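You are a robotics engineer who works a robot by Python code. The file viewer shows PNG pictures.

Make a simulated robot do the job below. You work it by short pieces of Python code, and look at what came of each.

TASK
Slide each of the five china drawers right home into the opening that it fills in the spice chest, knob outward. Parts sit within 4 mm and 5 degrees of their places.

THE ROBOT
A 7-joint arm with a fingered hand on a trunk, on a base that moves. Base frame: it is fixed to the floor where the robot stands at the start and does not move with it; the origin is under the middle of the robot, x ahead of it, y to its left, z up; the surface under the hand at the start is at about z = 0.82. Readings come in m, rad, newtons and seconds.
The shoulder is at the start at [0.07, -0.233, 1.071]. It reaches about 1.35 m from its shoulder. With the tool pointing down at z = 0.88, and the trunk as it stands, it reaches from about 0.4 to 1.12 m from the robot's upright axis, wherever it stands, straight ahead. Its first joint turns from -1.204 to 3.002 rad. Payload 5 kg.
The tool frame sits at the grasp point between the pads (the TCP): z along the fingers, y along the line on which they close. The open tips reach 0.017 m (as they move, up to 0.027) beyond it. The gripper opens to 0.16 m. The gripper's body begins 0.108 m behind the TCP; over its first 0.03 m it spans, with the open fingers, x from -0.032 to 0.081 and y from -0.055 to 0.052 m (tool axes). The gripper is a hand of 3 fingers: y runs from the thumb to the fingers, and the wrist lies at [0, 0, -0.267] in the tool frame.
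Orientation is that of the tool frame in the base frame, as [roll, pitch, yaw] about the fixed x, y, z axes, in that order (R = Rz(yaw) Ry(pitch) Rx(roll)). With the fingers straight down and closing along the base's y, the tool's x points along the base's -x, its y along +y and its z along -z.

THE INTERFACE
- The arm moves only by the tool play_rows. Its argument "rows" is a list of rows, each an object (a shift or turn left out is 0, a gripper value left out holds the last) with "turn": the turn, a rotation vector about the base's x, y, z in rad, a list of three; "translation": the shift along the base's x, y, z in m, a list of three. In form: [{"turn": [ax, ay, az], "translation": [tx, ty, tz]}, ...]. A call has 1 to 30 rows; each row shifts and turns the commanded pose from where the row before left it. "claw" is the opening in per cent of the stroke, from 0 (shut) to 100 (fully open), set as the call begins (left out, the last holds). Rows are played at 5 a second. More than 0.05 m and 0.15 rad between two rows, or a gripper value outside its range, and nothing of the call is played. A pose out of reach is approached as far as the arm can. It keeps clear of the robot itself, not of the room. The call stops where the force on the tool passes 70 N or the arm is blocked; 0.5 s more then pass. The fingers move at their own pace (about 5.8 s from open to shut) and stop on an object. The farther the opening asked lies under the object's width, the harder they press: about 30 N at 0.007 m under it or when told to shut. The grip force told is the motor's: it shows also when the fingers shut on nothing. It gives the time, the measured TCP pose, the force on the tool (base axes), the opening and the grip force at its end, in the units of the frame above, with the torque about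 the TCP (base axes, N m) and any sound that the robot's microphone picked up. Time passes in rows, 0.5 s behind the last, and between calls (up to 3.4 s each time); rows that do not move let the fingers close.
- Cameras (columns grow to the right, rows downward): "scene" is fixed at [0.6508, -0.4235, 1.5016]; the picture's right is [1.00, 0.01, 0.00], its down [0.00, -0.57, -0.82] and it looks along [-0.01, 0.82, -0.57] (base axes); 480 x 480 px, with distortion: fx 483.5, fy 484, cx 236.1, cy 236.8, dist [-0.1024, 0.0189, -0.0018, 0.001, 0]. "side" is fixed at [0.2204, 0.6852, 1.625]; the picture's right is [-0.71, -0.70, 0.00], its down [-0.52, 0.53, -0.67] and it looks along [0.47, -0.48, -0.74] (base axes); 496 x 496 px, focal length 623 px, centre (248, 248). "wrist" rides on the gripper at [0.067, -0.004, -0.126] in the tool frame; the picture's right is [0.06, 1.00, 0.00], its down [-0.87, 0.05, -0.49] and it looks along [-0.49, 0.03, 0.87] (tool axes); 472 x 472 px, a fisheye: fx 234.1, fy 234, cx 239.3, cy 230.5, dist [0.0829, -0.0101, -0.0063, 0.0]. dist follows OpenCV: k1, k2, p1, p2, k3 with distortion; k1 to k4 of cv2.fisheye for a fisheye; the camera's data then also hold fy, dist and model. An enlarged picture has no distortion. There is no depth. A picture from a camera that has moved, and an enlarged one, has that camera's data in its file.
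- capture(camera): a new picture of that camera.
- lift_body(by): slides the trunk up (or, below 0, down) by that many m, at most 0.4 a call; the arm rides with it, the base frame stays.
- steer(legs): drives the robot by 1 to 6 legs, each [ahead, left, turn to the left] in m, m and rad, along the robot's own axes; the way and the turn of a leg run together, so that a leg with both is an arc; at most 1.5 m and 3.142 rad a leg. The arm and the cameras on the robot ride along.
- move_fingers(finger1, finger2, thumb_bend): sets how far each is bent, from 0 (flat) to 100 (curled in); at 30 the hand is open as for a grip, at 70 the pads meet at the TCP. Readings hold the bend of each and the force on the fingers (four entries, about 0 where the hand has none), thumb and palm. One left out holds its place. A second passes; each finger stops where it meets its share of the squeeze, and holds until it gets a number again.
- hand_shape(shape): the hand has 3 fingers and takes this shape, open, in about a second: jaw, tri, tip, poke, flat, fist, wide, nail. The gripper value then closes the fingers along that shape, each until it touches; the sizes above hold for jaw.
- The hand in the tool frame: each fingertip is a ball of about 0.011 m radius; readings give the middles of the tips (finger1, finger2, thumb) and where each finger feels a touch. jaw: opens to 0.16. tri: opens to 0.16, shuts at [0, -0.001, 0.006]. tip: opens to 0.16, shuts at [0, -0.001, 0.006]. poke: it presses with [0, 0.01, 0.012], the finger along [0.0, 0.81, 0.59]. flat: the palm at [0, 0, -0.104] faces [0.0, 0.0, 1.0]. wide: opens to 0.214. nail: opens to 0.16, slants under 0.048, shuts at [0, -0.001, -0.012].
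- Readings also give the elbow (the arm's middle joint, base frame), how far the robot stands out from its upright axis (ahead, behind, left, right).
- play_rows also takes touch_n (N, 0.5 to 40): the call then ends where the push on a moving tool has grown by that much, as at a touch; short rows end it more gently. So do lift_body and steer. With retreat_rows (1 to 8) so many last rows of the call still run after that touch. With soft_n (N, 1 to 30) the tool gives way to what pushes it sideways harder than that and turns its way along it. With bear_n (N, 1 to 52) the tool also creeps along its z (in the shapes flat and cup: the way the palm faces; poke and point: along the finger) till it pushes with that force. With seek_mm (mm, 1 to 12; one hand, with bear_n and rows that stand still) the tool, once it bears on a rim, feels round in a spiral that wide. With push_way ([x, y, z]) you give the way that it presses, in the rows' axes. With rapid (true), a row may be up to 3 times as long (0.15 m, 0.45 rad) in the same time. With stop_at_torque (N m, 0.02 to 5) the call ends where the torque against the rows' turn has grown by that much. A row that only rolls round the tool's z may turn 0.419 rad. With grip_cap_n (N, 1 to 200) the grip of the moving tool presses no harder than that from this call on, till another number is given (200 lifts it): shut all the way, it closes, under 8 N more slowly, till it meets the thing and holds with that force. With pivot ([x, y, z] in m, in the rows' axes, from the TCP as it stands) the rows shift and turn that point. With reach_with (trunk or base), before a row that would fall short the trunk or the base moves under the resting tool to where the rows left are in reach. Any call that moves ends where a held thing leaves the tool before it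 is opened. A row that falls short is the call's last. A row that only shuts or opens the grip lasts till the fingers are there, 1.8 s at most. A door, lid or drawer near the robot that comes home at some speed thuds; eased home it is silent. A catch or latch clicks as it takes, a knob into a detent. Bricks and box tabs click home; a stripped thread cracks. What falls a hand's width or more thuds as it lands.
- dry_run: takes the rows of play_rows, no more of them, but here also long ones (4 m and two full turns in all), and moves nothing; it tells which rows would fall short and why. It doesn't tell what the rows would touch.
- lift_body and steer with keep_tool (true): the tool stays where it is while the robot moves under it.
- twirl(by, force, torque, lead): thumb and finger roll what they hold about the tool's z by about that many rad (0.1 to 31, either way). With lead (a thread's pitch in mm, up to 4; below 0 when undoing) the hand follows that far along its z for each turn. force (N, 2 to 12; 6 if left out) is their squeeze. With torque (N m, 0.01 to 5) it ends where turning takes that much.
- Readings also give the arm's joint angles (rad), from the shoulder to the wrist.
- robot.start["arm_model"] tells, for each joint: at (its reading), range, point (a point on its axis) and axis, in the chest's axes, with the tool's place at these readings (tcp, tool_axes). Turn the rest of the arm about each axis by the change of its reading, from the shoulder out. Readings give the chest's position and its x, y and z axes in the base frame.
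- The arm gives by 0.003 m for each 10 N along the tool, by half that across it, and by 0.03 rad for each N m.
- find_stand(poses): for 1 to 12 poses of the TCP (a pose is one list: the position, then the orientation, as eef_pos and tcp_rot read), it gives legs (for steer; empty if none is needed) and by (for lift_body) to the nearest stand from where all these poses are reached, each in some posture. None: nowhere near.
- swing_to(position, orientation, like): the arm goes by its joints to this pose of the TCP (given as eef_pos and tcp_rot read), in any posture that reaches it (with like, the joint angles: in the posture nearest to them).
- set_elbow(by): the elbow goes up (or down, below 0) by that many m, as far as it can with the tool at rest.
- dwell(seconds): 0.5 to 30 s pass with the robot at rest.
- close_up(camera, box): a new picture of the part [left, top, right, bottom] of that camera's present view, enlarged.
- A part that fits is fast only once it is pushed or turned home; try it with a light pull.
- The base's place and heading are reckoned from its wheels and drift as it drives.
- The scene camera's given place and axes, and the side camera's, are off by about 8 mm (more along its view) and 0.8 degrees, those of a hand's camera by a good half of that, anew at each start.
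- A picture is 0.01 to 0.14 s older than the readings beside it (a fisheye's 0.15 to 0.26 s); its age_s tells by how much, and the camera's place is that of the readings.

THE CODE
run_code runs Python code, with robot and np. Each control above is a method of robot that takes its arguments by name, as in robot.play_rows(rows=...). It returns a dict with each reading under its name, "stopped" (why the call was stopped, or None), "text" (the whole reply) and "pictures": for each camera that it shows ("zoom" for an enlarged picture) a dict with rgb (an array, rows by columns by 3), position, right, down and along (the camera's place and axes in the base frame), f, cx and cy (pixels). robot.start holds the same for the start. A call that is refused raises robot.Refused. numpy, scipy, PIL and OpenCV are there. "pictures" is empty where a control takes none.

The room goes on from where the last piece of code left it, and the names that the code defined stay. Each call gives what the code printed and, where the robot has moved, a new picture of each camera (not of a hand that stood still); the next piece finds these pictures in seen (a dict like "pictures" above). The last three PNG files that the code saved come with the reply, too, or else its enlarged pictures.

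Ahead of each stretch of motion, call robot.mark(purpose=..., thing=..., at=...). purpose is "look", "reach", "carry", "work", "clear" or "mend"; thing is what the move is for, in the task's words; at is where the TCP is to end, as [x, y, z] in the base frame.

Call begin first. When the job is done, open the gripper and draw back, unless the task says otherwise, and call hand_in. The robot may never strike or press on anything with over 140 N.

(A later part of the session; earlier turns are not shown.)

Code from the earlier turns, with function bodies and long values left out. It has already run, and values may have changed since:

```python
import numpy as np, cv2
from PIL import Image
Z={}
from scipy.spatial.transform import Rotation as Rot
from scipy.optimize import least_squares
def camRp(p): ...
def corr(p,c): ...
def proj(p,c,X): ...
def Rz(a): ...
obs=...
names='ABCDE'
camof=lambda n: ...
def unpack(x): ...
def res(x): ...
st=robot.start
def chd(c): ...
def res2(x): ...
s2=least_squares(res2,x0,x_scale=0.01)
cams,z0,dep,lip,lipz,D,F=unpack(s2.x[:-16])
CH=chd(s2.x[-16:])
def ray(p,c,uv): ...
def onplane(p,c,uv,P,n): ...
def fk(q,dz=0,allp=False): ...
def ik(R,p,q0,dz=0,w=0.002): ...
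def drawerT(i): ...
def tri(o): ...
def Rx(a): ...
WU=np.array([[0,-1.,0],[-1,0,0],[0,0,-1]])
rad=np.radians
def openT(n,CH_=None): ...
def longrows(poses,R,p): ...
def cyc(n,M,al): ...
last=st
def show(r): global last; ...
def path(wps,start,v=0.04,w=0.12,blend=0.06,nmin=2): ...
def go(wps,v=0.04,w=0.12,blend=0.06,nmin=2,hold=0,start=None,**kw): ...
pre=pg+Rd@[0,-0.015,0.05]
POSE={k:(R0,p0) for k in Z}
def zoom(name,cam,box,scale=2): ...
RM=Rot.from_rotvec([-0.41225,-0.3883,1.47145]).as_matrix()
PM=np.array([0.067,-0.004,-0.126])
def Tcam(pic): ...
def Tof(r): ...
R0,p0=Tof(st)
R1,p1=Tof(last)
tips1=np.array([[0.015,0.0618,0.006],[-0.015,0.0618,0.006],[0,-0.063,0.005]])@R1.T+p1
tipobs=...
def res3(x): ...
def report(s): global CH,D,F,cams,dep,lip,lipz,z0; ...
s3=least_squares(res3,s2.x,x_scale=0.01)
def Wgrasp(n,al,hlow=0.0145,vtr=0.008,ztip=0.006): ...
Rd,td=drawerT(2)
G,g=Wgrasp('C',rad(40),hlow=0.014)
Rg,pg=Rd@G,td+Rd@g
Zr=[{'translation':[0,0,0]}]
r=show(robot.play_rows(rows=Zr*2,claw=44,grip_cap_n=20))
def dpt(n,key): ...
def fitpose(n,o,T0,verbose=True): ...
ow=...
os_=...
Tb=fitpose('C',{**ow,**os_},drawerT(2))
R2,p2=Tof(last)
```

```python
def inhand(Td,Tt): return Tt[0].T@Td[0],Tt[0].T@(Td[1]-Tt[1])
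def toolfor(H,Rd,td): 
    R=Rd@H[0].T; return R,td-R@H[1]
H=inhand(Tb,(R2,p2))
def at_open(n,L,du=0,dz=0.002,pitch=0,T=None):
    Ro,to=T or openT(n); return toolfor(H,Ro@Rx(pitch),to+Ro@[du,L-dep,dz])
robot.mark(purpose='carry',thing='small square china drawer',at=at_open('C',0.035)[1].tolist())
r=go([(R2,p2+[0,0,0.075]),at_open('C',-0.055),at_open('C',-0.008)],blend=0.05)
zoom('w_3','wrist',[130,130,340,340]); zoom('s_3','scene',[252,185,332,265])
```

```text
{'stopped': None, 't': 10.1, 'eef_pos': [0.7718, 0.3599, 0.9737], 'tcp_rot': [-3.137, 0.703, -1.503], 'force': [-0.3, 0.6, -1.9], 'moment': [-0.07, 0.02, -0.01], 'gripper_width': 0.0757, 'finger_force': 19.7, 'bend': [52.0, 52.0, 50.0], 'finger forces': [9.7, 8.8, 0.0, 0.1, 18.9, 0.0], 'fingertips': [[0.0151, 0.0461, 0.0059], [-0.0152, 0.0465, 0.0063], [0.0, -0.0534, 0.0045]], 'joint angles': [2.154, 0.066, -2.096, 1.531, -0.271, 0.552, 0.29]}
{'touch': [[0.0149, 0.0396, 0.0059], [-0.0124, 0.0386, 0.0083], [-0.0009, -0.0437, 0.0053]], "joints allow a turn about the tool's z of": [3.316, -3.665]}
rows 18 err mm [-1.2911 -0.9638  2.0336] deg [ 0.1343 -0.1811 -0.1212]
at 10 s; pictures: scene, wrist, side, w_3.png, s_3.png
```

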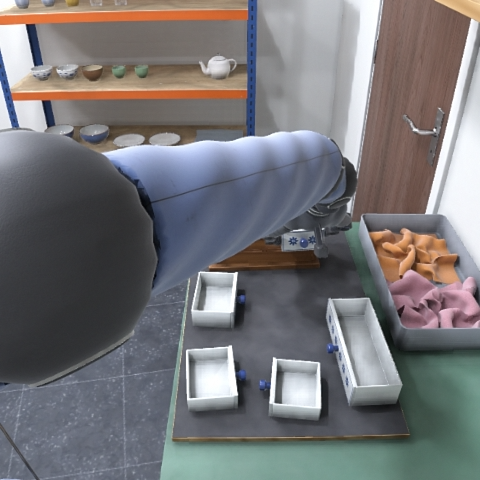

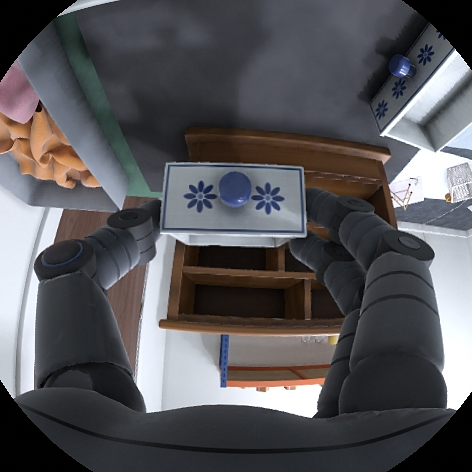

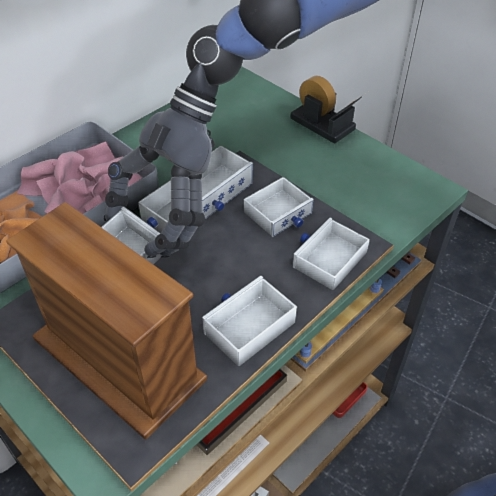

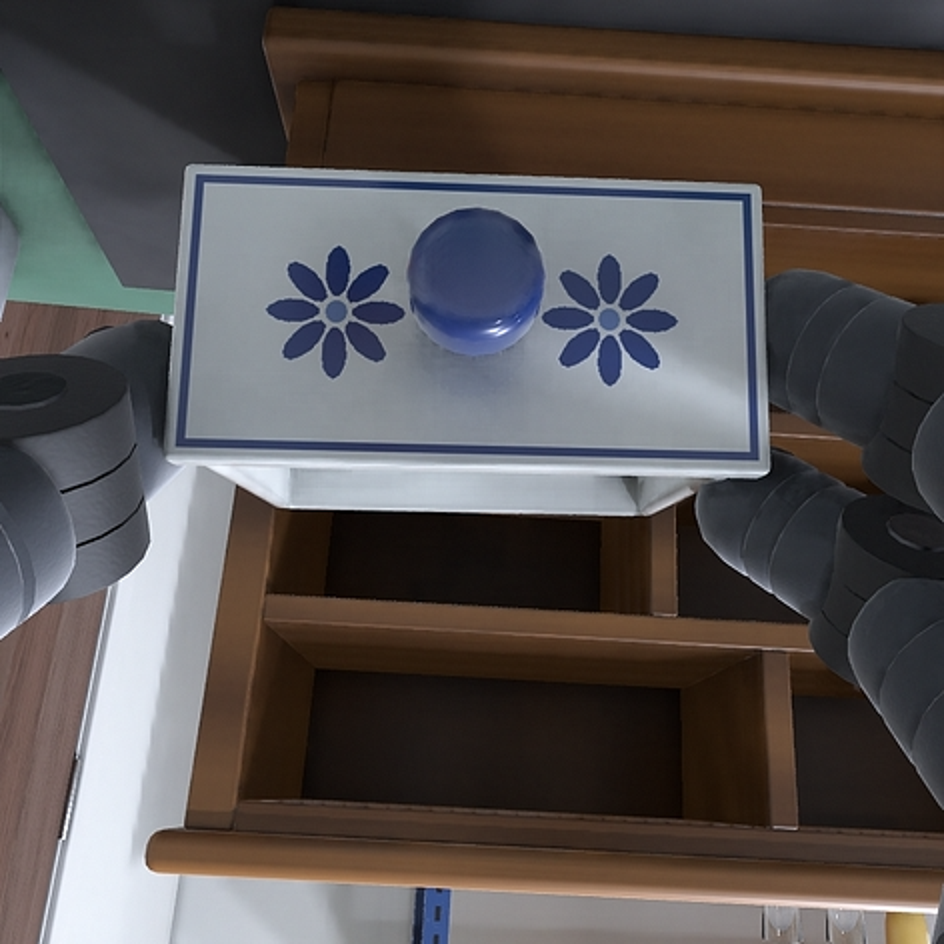

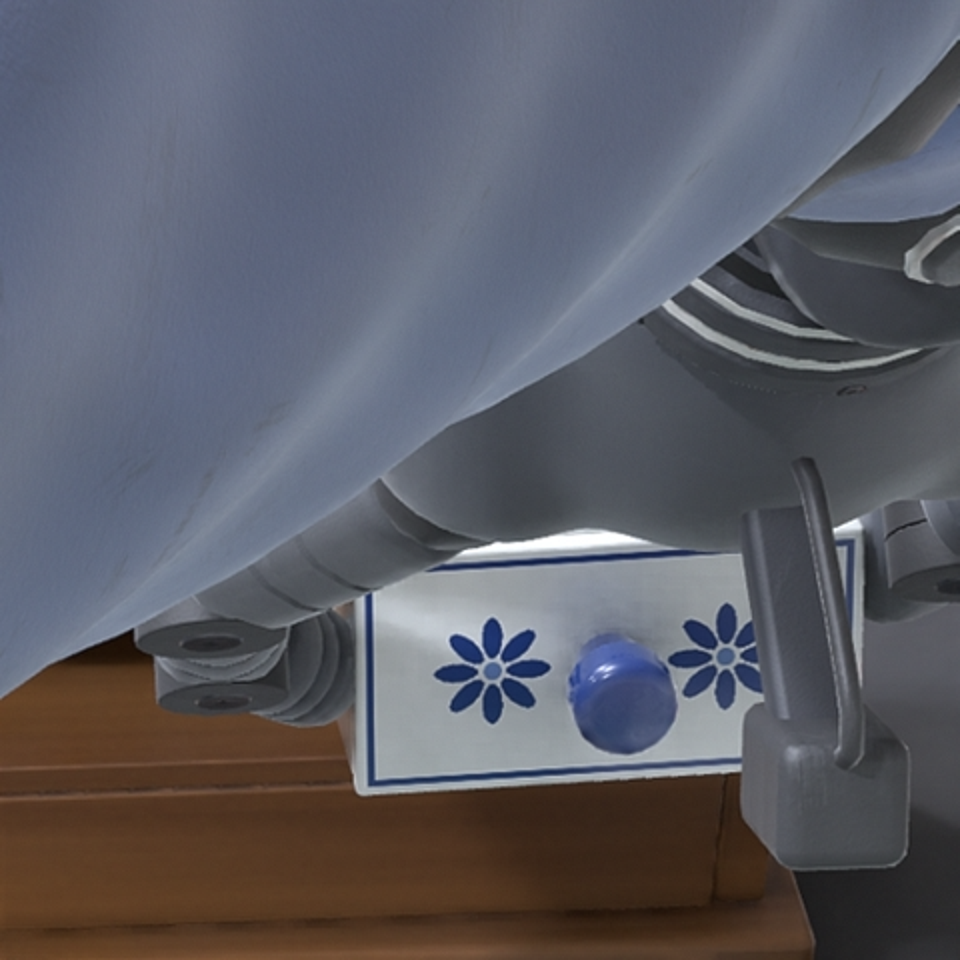

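```python
R3,p3=Tof(last); Tn=(R3@H[0],p3+R3@H[1])
ow={'w_3':{(1,'f','b'):(186,164),(-1,'f','b'):(762,184),(-1,'f','t'):(771,472),(1,'f','t'):(165,456),(1,'b','t'):(276,508),(-1,'b','t'):(650,518)}}
os_={'s_3':{(-1,'f','b'):(358,797),(1,'f','t'):(864,530)}}
Tw=fitpose('C',ow,Tn); Tb=fitpose('C',{**ow,**os_},Tn)
for k in ['fingertips','touch']:
    print(k,(np.array(last[k])@R3.T+p3-Tw[1])@Tw[0])
print(last['text'])
```

```text
rms 1.13 d(u,v,z) mm [ 0.4342 -4.2868 -2.9846] deg [-10.2601  -2.1034  -0.9122]
rms 2.93 d(u,v,z) mm [ 0.6425 -4.0385 -2.7205] deg [-10.5626  -2.1038  -0.7073]
fingertips [[-0.0478  0.0088  0.0195]
 [-0.0476  0.0284  0.0426]
 [ 0.052   0.0188  0.0284]]
touch [[-0.0413  0.009   0.0194]
 [-0.0399  0.0283  0.0389]
 [ 0.0423  0.0199  0.0289]]
t: 10.1
eef_pos: [0.7718, 0.3599, 0.9737]
tcp_rot: [-3.137, 0.703, -1.503]
force: [-0.3, 0.6, -1.9]
moment: [-0.07, 0.02, -0.01]
gripper_width: 0.0757
finger_force: 19.7
shape: jaw
bend: [52.0, 52.0, 50.0]
finger forces: [9.7, 8.8, 0.0, 0.1, 18.9, 0.0]
fingertips: [[0.0151, 0.0461, 0.0059], [-0.0152, 0.0465, 0.0063], [0.0, -0.0534, 0.0045]]
touch: [[0.0149, 0.0396, 0.0059], [-0.0124, 0.0386, 0.0083], [-0.0009, -0.0437, 0.0053]]
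joint angles: [2.154, 0.066, -2.096, 1.531, -0.271, 0.552, 0.29]
elbow: [0.5508, -0.2373, 1.366]
joints allow a turn about the tool's z of: [3.316, -3.665]
trunk travel left (down, up): [-0.461, 0.479]
robot x, y, heading: [-0.0013, 0.0021, -0.0]
stands out: [0.867, 0.28, 0.39, 0.325]
chest position: [0.0049, -0.0012, 1.0711]
chest axes: [[1.0, -0.0003, -0.005], [0.0003, 1.0, 0.0009], [0.005, -0.001, 1.0]]
at 10 s; pictures: none, as the robot has not moved
```

```python
a=last['pictures']['wrist']['rgb']; c=robot.capture(camera='wrist'); b=c['pictures']['wrist']['rgb']; print(c['text'])
Image.fromarray(np.hstack([a[140:280,140:330],seen['wrist']['rgb'][140:280,140:330],b[140:280,140:330]])).resize((570*3,420),Image.BICUBIC).save('cmp.png')
s0=st['pictures']['side']['rgb'].astype(int); s1=seen['side']['rgb'].astype(int)
t0=st['pictures']['scene']['rgb'].astype(int); t1=seen['scene']['rgb'].astype(int)
Image.fromarray(np.clip(128+np.hstack([(s1-s0)[:480,:480],t1-t0]),0,255).astype('uint8')).resize((1920,960)).save('diff.png')
zoom('w_3b','wrist',[130,130,340,340]);
```

```text
Traceback (most recent call last):
  File "code17", line 2, in <module>
    a=last['pictures']['wrist']['rgb']; c=robot.capture(camera='wrist'); b=c['pictures']['wrist']['rgb']; print(c['text'])
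      ~~~~~~~~~~~~~~~~^^^^^^^^^
KeyError: 'wrist'
at 10 s; pictures: none, as the robot has not moved
```

```python
c=robot.capture(camera='wrist'); print(c['text'],c.keys())
s0=st['pictures']['side']['rgb'].astype(int); s1=seen['side']['rgb'].astype(int)
t0=st['pictures']['scene']['rgb'].astype(int); t1=seen['scene']['rgb'].astype(int)
Image.fromarray(np.clip(128+np.hstack([(s1-s0)[:480,:480],t1-t0]),0,255).astype('uint8')).resize((1440,720)).save('diff.png')
zoom('w_3b','wrist',[130,130,340,340]); print(Z['w_3b']['position'],Z['w_3']['position'])
```

```text
taken dict_keys(['stopped', 'text', 'taken', 'pictures'])
[0.783  0.226  1.0264] [0.783  0.226  1.0264]
at 10 s; pictures: diff.png, w_3b.png
```

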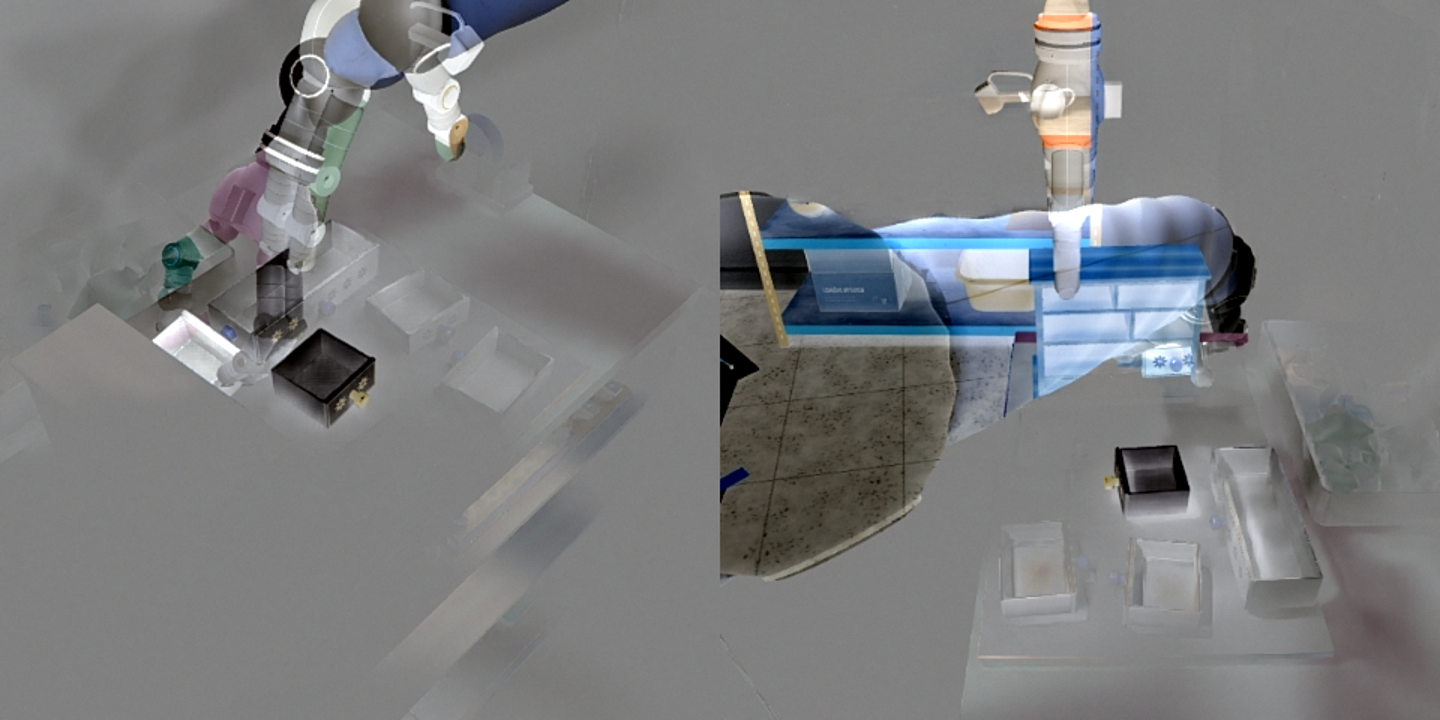

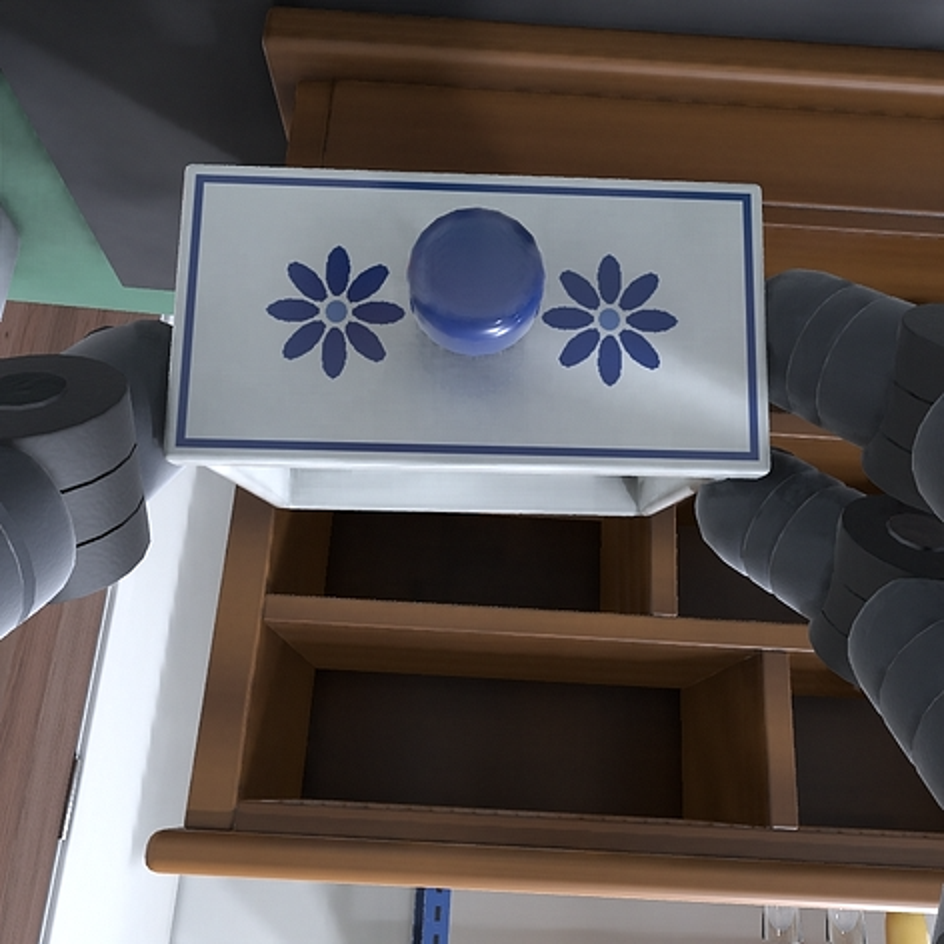

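```python
H=inhand(Tw,(R3,p3)); H3=H
Rs_,ts_=Rz(CH['a']),np.array([0.742,0.312,z0+0.006])
Tt=toolfor(H,Rs_,ts_)
robot.mark(purpose='mend',thing='small square china drawer',at=Tt[1].tolist())
r=go([Tt],v=0.04)
zoom('w_4','wrist',[130,130,340,340]);
```

```text
{'stopped': None, 't': 11.5, 'eef_pos': [0.74, 0.329, 0.8739], 'tcp_rot': [3.086, 0.887, -1.526], 'force': [-0.6, -0.2, -2.3], 'moment': [-0.05, 0.0, -0.01], 'gripper_width': 0.0757, 'finger_force': 19.8, 'bend': [52.0, 52.0, 50.0], 'finger forces': [9.6, 8.6, 0.1, 0.0, 18.8, 0.0], 'fingertips': [[0.0151, 0.0461, 0.0059], [-0.0152, 0.0465, 0.0063], [0.0, -0.0534, 0.0045]], 'joint angles': [1.983, 0.192, -2.119, 1.684, -0.113, 0.38, 0.19]}
{'touch': [[0.0147, 0.0379, 0.0059], [-0.0125, 0.0384, 0.0091], [0.0001, -0.0437, 0.0049]], "joints allow a turn about the tool's z of": [3.316, -3.491]}
rows 5 err mm [-2.4115  2.4379  0.8959] deg [ 0.3217 -0.0282  0.3456]
at 12 s; pictures: scene, wrist, side, w_4.png
```

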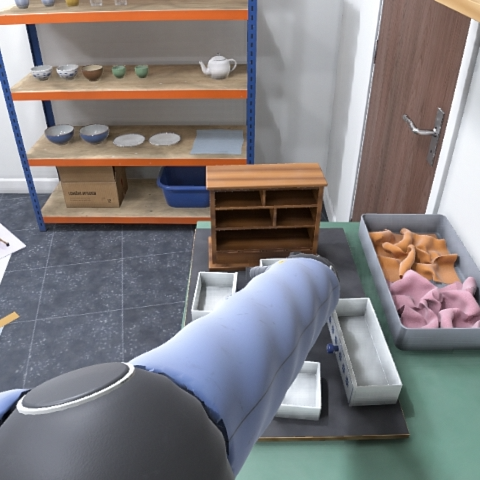

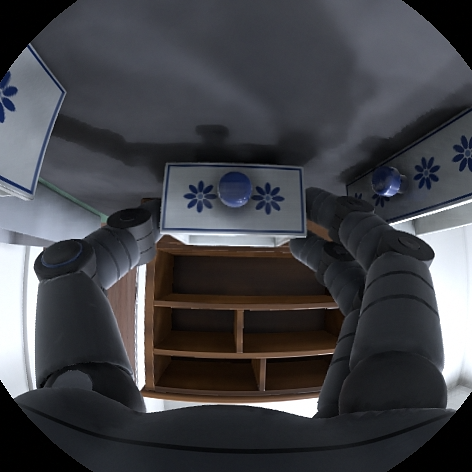

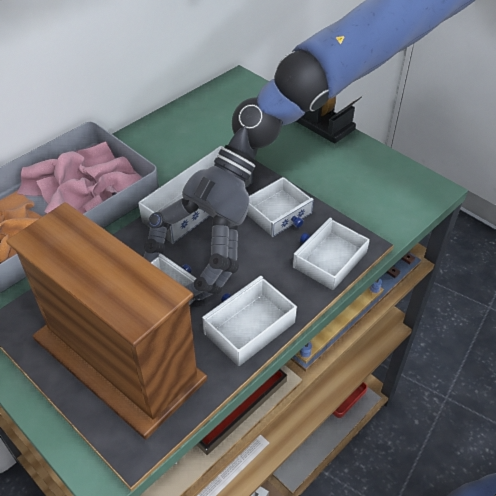

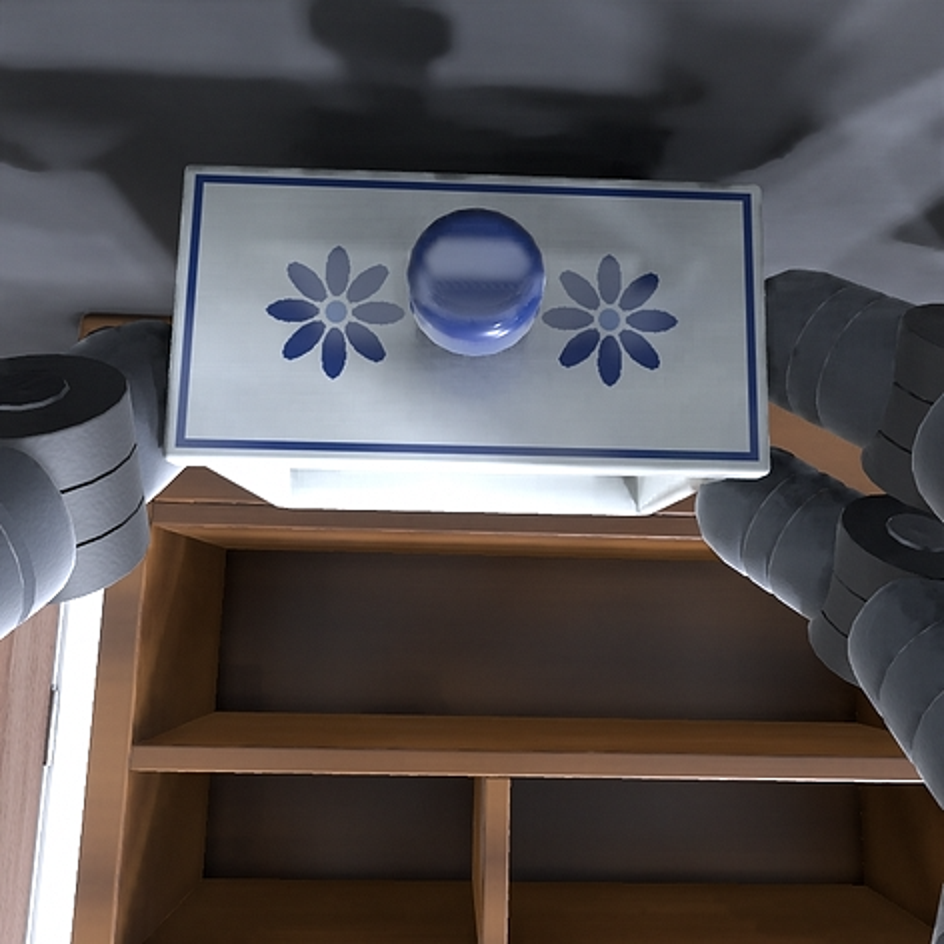

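```python
R4,p4=Tof(last)
robot.mark(purpose='mend',thing='small square china drawer',at=(p4-[0,0,0.007]).tolist())
r=go([(R4,p4-[0,0,0.0085])],v=0.004,touch_n=3)
R5,p5=Tof(last); Td=(R5@H[0],p5+R5@H[1]); print('drawer',Td[1],np.degrees(Rot.from_matrix(Td[0]).as_euler('xyz')))
```

```text
{'stopped': "stopped in row 5: the force on the tool changed by as much as was asked; the commanded pose now lies on the row's line, as far along as the tool got", 't': 13.1, 'eef_pos': [0.7391, 0.3275, 0.8667], 'tcp_rot': [3.084, 0.887, -1.526], 'force': [-0.5, 0.4, 0.6], 'moment': [-0.03, 0.02, 0.05], 'gripper_width': 0.0757, 'finger_force': 20.3, 'bend': [52.0, 52.0, 50.0], 'finger forces': [9.7, 9.2, 0.0, 0.0, 19.4, 0.0], 'fingertips': [[0.0151, 0.0461, 0.0059], [-0.0152, 0.0465, 0.0063], [-0.0001, -0.0531, 0.0045]], 'joint angles': [1.974, 0.19, -2.121, 1.679, -0.113, 0.382, 0.183]}
{'touch': [[0.0153, 0.0393, 0.0062], [-0.0131, 0.0393, 0.0096], [0.0001, -0.0434, 0.0054]], "joints allow a turn about the tool's z of": [3.316, -3.491], 'stopped in row 5': "the force on the tool changed by as much as was asked; the commanded pose now lies on the row's line, as far along as the tool got"}
rows 5 err mm [ 2.1142 -1.2235  2.1091] deg [-0.0947  0.1265 -0.0722]
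drawer [0.7417 0.3134 0.8341] [0.2338 0.0818 4.265 ]
at 13 s; pictures: scene, wrist, side
```

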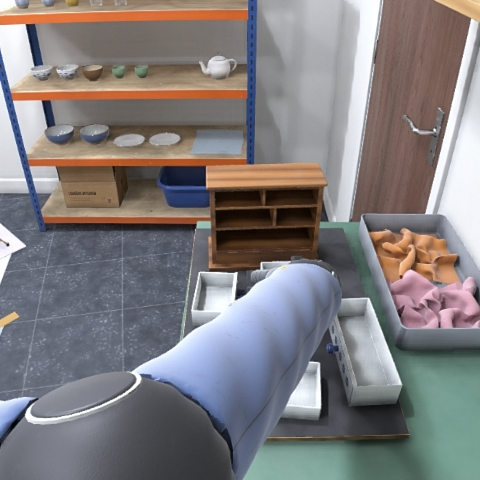

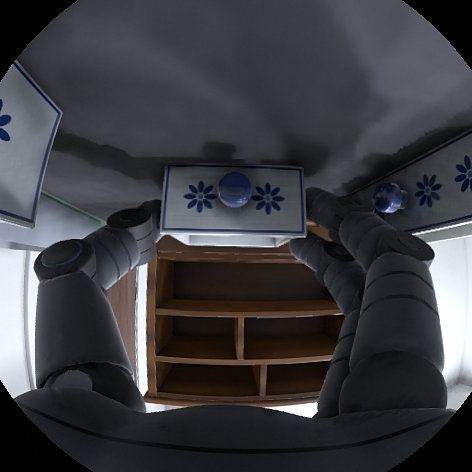

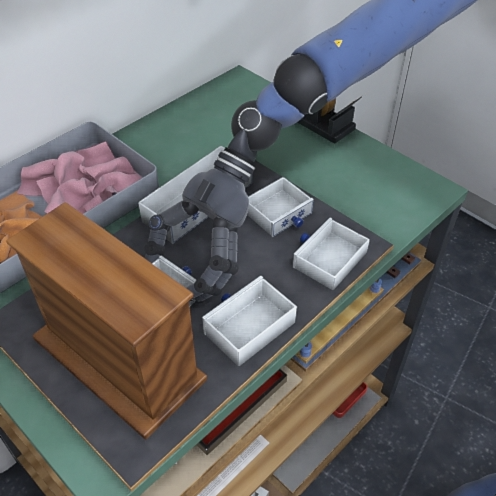

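```python
Rd,td=Rz(rad(4.27)),np.array([Td[1][0],Td[1][1],z0])
G,g=Wgrasp('C',rad(35),hlow=0.014); g=g+G[:,1]*0.002
Rg,pg=Rd@G,td+Rd@g
robot.mark(purpose='mend',thing='small square china drawer',at=pg.tolist())
r=show(robot.play_rows(rows=Zr,claw=57))
r=go([(Rg,pg)],v=0.02,w=0.1)
r=show(robot.play_rows(rows=Zr*2,claw=40,grip_cap_n=200))
zoom('w_5','wrist',[130,130,340,340]);
R5,p5=Tof(last)
robot.mark(purpose='carry',thing='small square china drawer',at=[0.77,0.40,0.97])
r=go([(R5,p5+[0,0,0.02])],v=0.008)
zoom('w_6','wrist',[130,130,340,340]);
```

```text
{'stopped': None, 't': 14.2, 'eef_pos': [0.739, 0.3277, 0.8667], 'tcp_rot': [3.084, 0.887, -1.526], 'force': [0.3, -0.4, -1.1], 'moment': [-0.02, 0.04, -0.02], 'gripper_width': 0.0916, 'finger_force': 0.1, 'bend': [47.0, 47.0, 47.0], 'finger forces': [0.0, 0.1, 0.0, 0.1, 0.1, 0.0], 'fingertips': [[0.0147, 0.0557, 0.0062], [-0.0154, 0.0556, 0.006], [-0.0006, -0.0576, 0.0054]], 'joint angles': [1.974, 0.19, -2.121, 1.679, -0.112, 0.38, 0.183]}
{'mean force': [-0.03, -0.23, 0.26], "joints allow a turn about the tool's z of": [3.316, -3.491]}
{'stopped': None, 't': 15.8, 'eef_pos': [0.7402, 0.3291, 0.8604], 'tcp_rot': [-3.141, 0.605, -1.493], 'force': [-0.2, -0.1, -0.1], 'moment': [-0.01, -0.01, -0.02], 'gripper_width': 0.0902, 'finger_force': 0.0, 'bend': [47.0, 47.0, 48.0], 'finger forces': [0.0, 0.0, 0.1, 0.0, 0.0, 0.0], 'fingertips': [[0.0147, 0.0557, 0.0062], [-0.0154, 0.0556, 0.006], [-0.0009, -0.0567, 0.0047]], 'joint angles': [2.1, 0.056, -2.161, 1.634, -0.305, 0.44, 0.23]}
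{"joints allow a turn about the tool's z of": [3.142, -3.491]}
rows 5 err mm [ 0.8972 -1.596  -0.976 ] deg [-0.2968 -0.1116  0.2304]
{'stopped': None, 't': 16.8, 'eef_pos': [0.74, 0.3292, 0.8602], 'tcp_rot': [3.14, 0.607, -1.492], 'force': [-0.4, 0.1, 0.3], 'moment': [-0.04, 0.1, -0.01], 'gripper_width': 0.0761, 'finger_force': 29.9, 'bend': [51.0, 51.0, 51.0], 'finger forces': [14.1, 12.8, 0.0, 0.1, 26.1, 0.0], 'fingertips': [[0.0147, 0.0489, 0.0065], [-0.0149, 0.0485, 0.0066], [0.0003, -0.0499, 0.0034]], 'joint angles': [2.098, 0.056, -2.159, 1.634, -0.305, 0.442, 0.232]}
{'mean force': [-0.03, -0.04, 0.0], 'touch': [[0.0161, 0.0413, 0.0076], [-0.0158, 0.0409, 0.0062], [-0.0002, -0.0414, 0.0051]], "joints allow a turn about the tool's z of": [3.142, -3.491]}
{'stopped': None, 't': 18.1, 'eef_pos': [0.7384, 0.3297, 0.8801], 'tcp_rot': [-3.14, 0.605, -1.491], 'force': [-0.2, -0.2, -1.2], 'moment': [-0.06, -0.02, -0.02], 'gripper_width': 0.0758, 'finger_force': 29.4, 'bend': [51.0, 51.0, 51.0], 'finger forces': [14.5, 13.7, 0.1, 0.0, 28.1, 0.0], 'fingertips': [[0.0147, 0.0489, 0.0065], [-0.0149, 0.0485, 0.0066], [-0.0005, -0.0488, 0.004]], 'joint angles': [2.124, 0.056, -2.154, 1.634, -0.305, 0.461, 0.248]}
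{'touch': [[0.0148, 0.0421, 0.0056], [-0.0153, 0.0413, 0.006], [-0.0001, -0.0406, 0.0057]], "joints allow a turn about the tool's z of": [3.142, -3.491]}
rows 5 err mm [-1.1736  1.6481  0.2373] deg [-0.0226 -0.0528  0.1063]
at 18 s; pictures: scene, wrist, side, w_5.png, w_6.png
```

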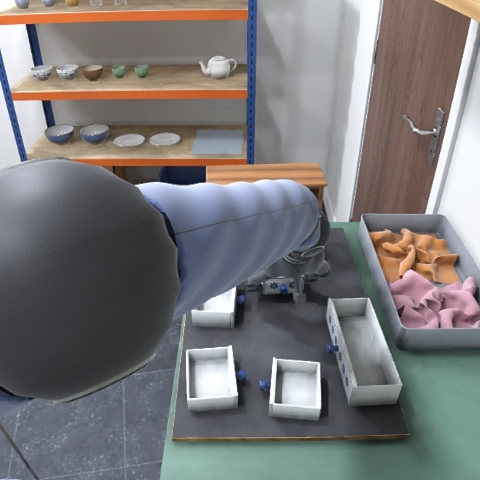

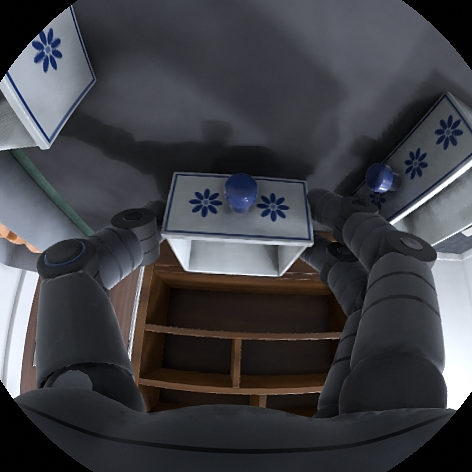

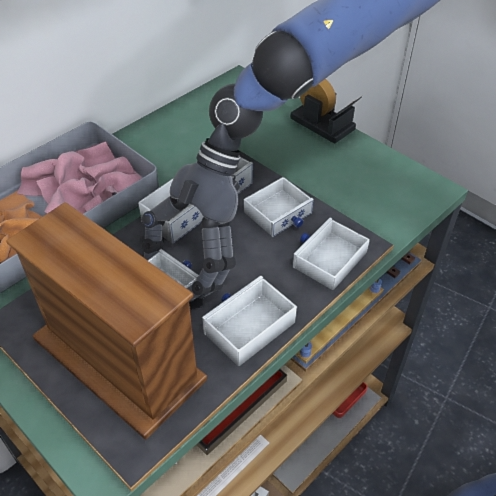

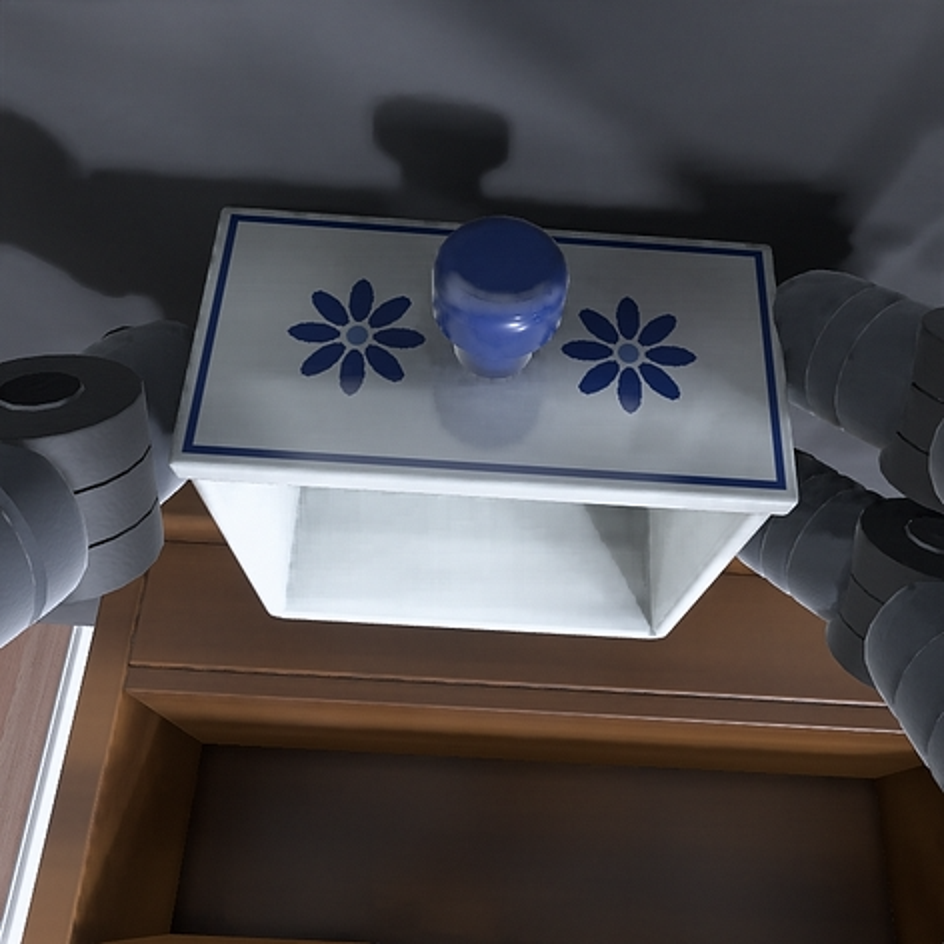

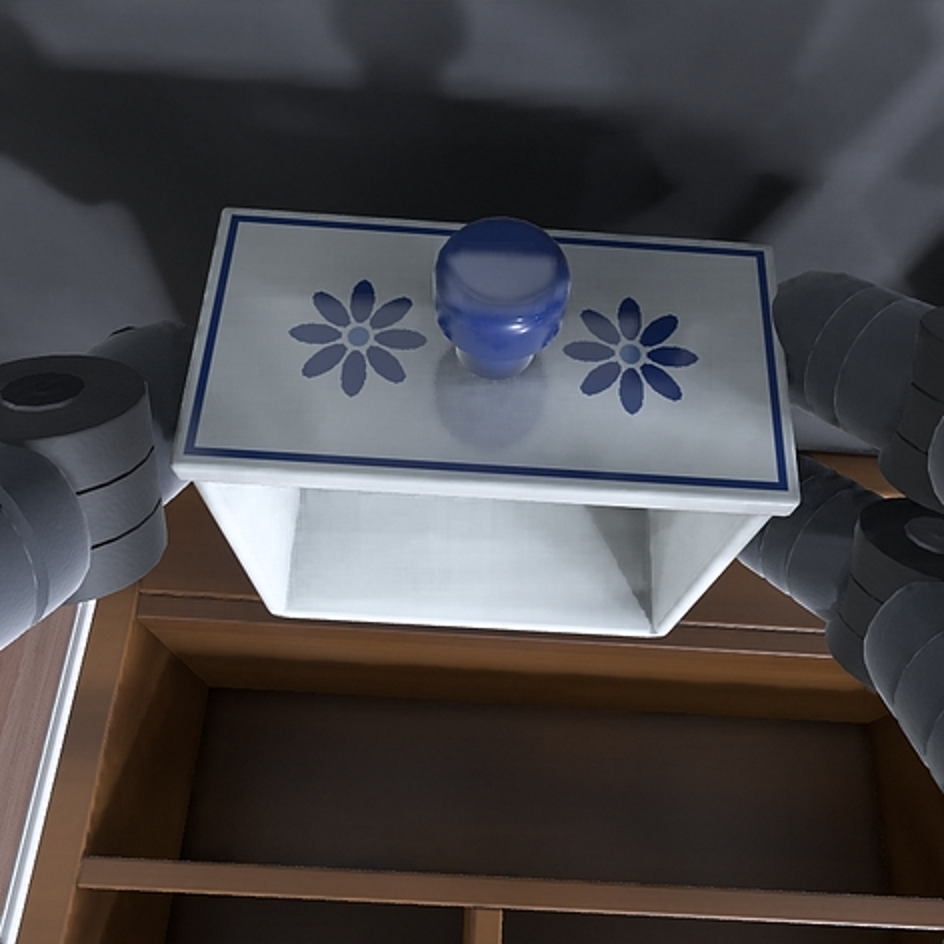

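```python
def chX(u,z,v=0): return Rz(CH['a'])@[CH[u],v,CH[z]]+[CH['x'],CH['y'],0]
def fitchest(im,o,verbose=True,rs=0.004):
    X=np.array([chX(u,z) for u,z,a,b in o]); uv=np.array([(a,b) for u,z,a,b in o]); c=X.mean(0)
    def f(x):
        Y=(X-c)@Rot.from_rotvec(x[3:]).as_matrix().T+c+x[:3]
        return np.r_[(proj(Z[im],cams[camof(im)],Y)*2-uv).ravel()/1.2,x[:3]/0.003,x[3:]/rs]
    s=least_squares(f,np.zeros(6),x_scale=0.01); dR=Rot.from_rotvec(s.x[3:]).as_matrix()
    if verbose: print(im,'rms',(1.2*np.sqrt(np.mean(s.fun[:-6]**2))).round(2),'d mm',s.x[:3]*1000,'deg',np.degrees(s.x[3:]))
    return lambda T:(dR@T[0],dR@(T[1]-c)+c+s.x[:3])
cw={'w_3':[('W','z4',266,594),('W','z5',264,618),('m2','z4',653,614),('m1','z4',677,616),('t2','z5',762,650),('t1','z5',790,653),('t2','z6',771,828),('t1','z6',798,830),('W','z6',237,800),('W','zp',334,81),('W+w','zp',297,81)],
'w_4':[('W','z1',149,523),('W','z2',134,744),('W','z3',131,771),('m2','z3',482,777),('m1','z3',510,779)],
'w_6':[('W','z1',136,615),('W','z2',84,857),('W','z3',79,886),('m2','z3',472,908),('m1','z3',502,910)]}
for k,o in cw.items(): fitchest(k,o)
R6,p6=Tof(last)
Tw=fitpose('C',{'w_6':{(1,'f','b'):(223,207),(-1,'f','b'):(773,245),(-1,'f','t'):(801,502),(1,'f','t'):(171,463),(1,'b','t'):(271,615),(-1,'b','t'):(665,638)}},(Rd,td+[0,0,0.02]))
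print(Tw[1]-td, p6-pg, np.array(last['eef_pos'])-p6)
```

```text
w_3 rms 1.32 d mm [-0.5337 -1.0838  1.0161] deg [ 0.005  -0.0902 -0.0568]
w_4 rms 1.53 d mm [-2.1083 -3.2157 -1.4815] deg [-0.1199  0.2306  0.0764]
w_6 rms 1.29 d mm [-1.6715 -1.2482  3.8441] deg [-0.1256  0.1468 -0.0051]
rms 0.71 d(u,v,z) mm [-4.0831  1.7791  1.1994] deg [-0.3691 -0.2531 -0.5865]
[-0.0042  0.0015  0.0212] [-0.0006  0.0001  0.019 ] [ 0.0005 -0.0004 -0.0001]
at 18 s; pictures: none, as the robot has not moved
```

```python
H=inhand(Tw,(R6,p6))
robot.mark(purpose='carry',thing='small square china drawer',at=at_open('C',0.033)[1].tolist())
r=go([at_open('C',-0.022,du=-0.001),at_open('C',-0.007,du=-0.001,dz=0.0025)],v=0.025,blend=0.06,hold=1)
zoom('w_7','wrist',[130,130,340,340]);
```

```text
{'stopped': None, 't': 19.9, 'eef_pos': [0.7771, 0.3611, 0.9677], 'tcp_rot': [-3.141, 0.612, -1.49], 'force': [0.4, 0.5, -1.4], 'moment': [-0.04, 0.0, -0.04], 'gripper_width': 0.0758, 'finger_force': 30.0, 'bend': [51.0, 51.0, 51.0], 'finger forces': [14.4, 13.8, 0.0, 0.1, 28.0, 0.1], 'fingertips': [[0.0147, 0.0489, 0.0065], [-0.0149, 0.0485, 0.0066], [-0.0005, -0.0488, 0.004]], 'joint angles': [2.175, 0.016, -2.108, 1.475, -0.337, 0.625, 0.265]}
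{'touch': [[0.0149, 0.0422, 0.0053], [-0.015, 0.0409, 0.0056], [0.0002, -0.041, 0.0046]], "joints allow a turn about the tool's z of": [3.316, -3.665]}
rows 8 err mm [ 2.1443 -0.2665 -0.9275] deg [ 0.0656 -0.1301 -0.2805]
at 20 s; pictures: scene, wrist, side, w_7.png
```

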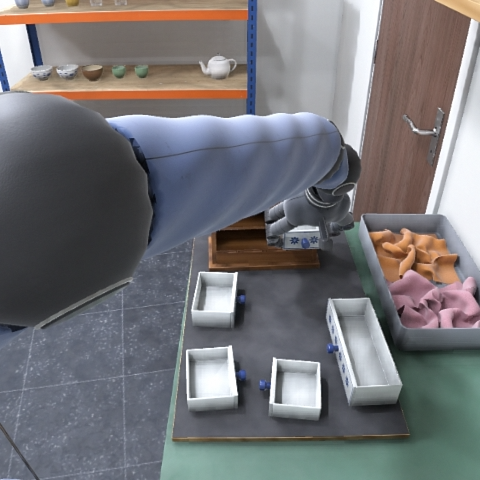

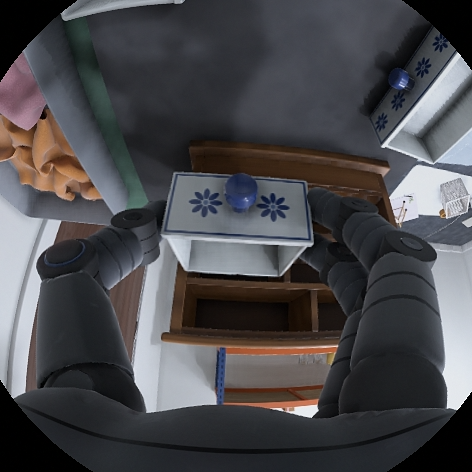

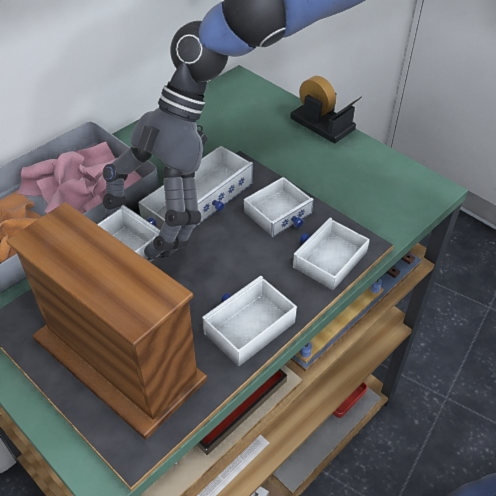

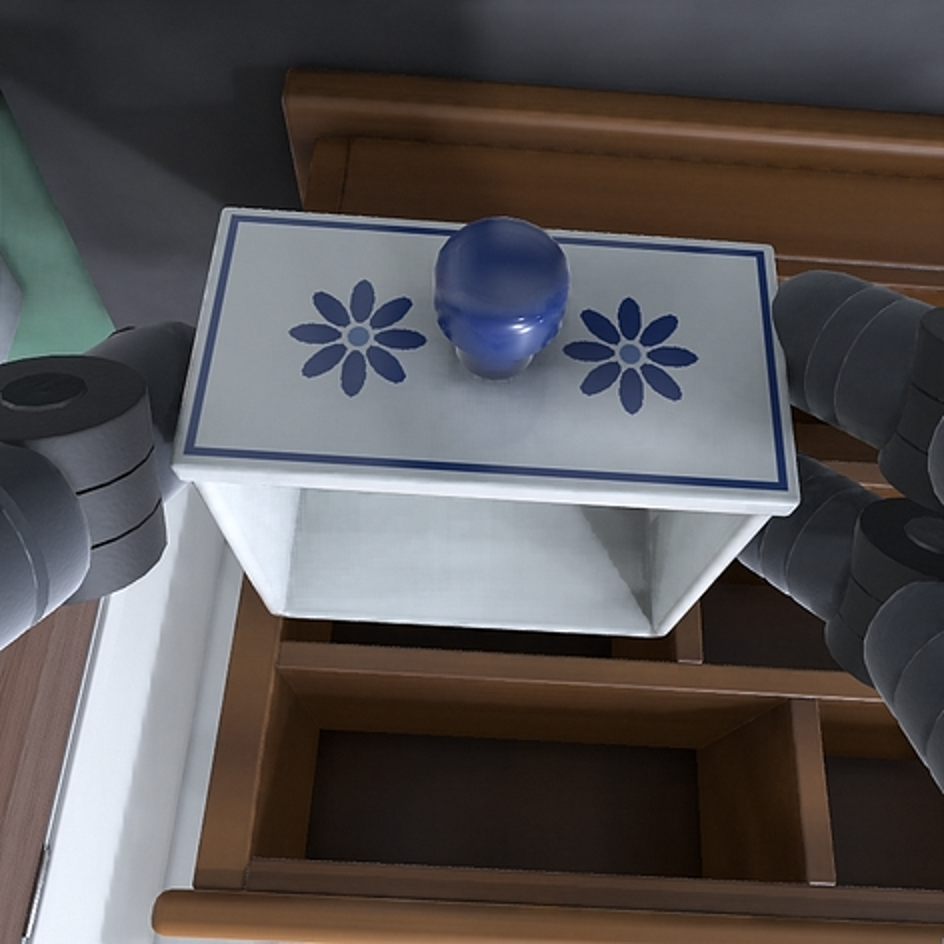

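```python
cw['w_7']=[('W','z4',278,641),('W','z5',276,666),('m2','z4',678,661),('m1','z4',703,663),('t2','z5',791,698),('t1','z5',819,701),('t2','z6',807,883),('t1','z6',836,885),('W','z6',249,855),('W','zp',349,138),('W+w','zp',314,138)]
fx=fitchest('w_7',cw['w_7'])
def rel(n,To):
    R,p=Tof(last); Rd,td=R@H[0],p+R@H[1]
    print('angles pitch/roll/yaw',np.degrees(Rot.from_matrix(To[0].T@Rd).as_rotvec()))
    for k in [(-1,'b','b'),(1,'b','b'),(-1,'b','t'),(1,'b','t'),(0,'f','b')]: print(k,To[0].T@(Rd@dpt(n,k)+td-To[1])*1000)
    print('tips',(np.array(last['fingertips'])@R.T+p-To[1])@To[0]*1000)
To=fx(openT('C')); rel('C',To)
```

```text
w_7 rms 1.55 d mm [-0.9479 -1.0942  0.6392] deg [-0.003  -0.0608 -0.0588]
angles pitch/roll/yaw [ 0.0636 -0.0739 -0.2217]
(-1, 'b', 'b') [-38.3116  -6.1801   0.9239]
(1, 'b', 'b') [43.2958 -6.4959  1.0289]
(-1, 'b', 't') [-38.363   -6.2242  40.7598]
(1, 'b', 't') [43.2444 -6.54   40.8649]
(0, 'f', 'b') [  2.1838 -86.0369   0.8878]
tips [[-45.1321 -79.8662  12.6944]
 [-44.9776 -55.5821  29.6234]
 [ 52.4575 -67.7007  23.2236]]
at 20 s; pictures: none, as the robot has not moved
```

```python
robot.mark(purpose='carry',thing='small square china drawer',at=at_open('C',0.036,T=To)[1].tolist())
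r=go([at_open('C',-0.004,dz=0.0023,T=To),at_open('C',0.036,dz=0.002,T=To)],v=0.005,blend=0.01,touch_n=4,hold=1)
rel('C',To)
zoom('w_8','wrist',[130,130,340,340]);
```

```text
{'stopped': None, 't': 22.5, 'eef_pos': [0.771, 0.4011, 0.9703], 'tcp_rot': [3.14, 0.613, -1.489], 'force': [1.4, -0.1, -1.5], 'moment': [-0.04, 0.02, -0.03], 'gripper_width': 0.0757, 'finger_force': 29.6, 'bend': [51.0, 51.0, 51.0], 'finger forces': [14.4, 13.8, 0.1, 0.0, 30.4, 0.0], 'fingertips': [[0.0147, 0.0489, 0.0065], [-0.0149, 0.0485, 0.0066], [0.0002, -0.0503, 0.0038]], 'joint angles': [2.166, -0.045, -2.094, 1.421, -0.339, 0.632, 0.291]}
{'touch': [[0.0149, 0.0418, 0.0062], [-0.0151, 0.0413, 0.0063], [-0.0004, -0.0406, 0.0048]], "joints allow a turn about the tool's z of": [3.316, -3.665]}
rows 12 err mm [-2.0026 -1.0239 -0.1771] deg [ 0.1065  0.0304 -0.0396]
angles pitch/roll/yaw [ 0.1083  0.0231 -0.0397]
(-1, 'b', 'b') [-42.8377  35.1932   1.9642]
(1, 'b', 'b') [38.7703 35.1366  1.9313]
(-1, 'b', 't') [-42.8217  35.1179  41.8001]
(1, 'b', 't') [38.7863 35.0613 41.7672]
(0, 'f', 'b') [ -2.089  -44.5345   1.7971]
tips [[-49.4043 -38.5233  13.6884]
 [-49.2983 -14.2521  30.6361]
 [ 49.6729 -26.721   23.8169]]
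at 23 s; pictures: scene, wrist, side, w_8.png
```

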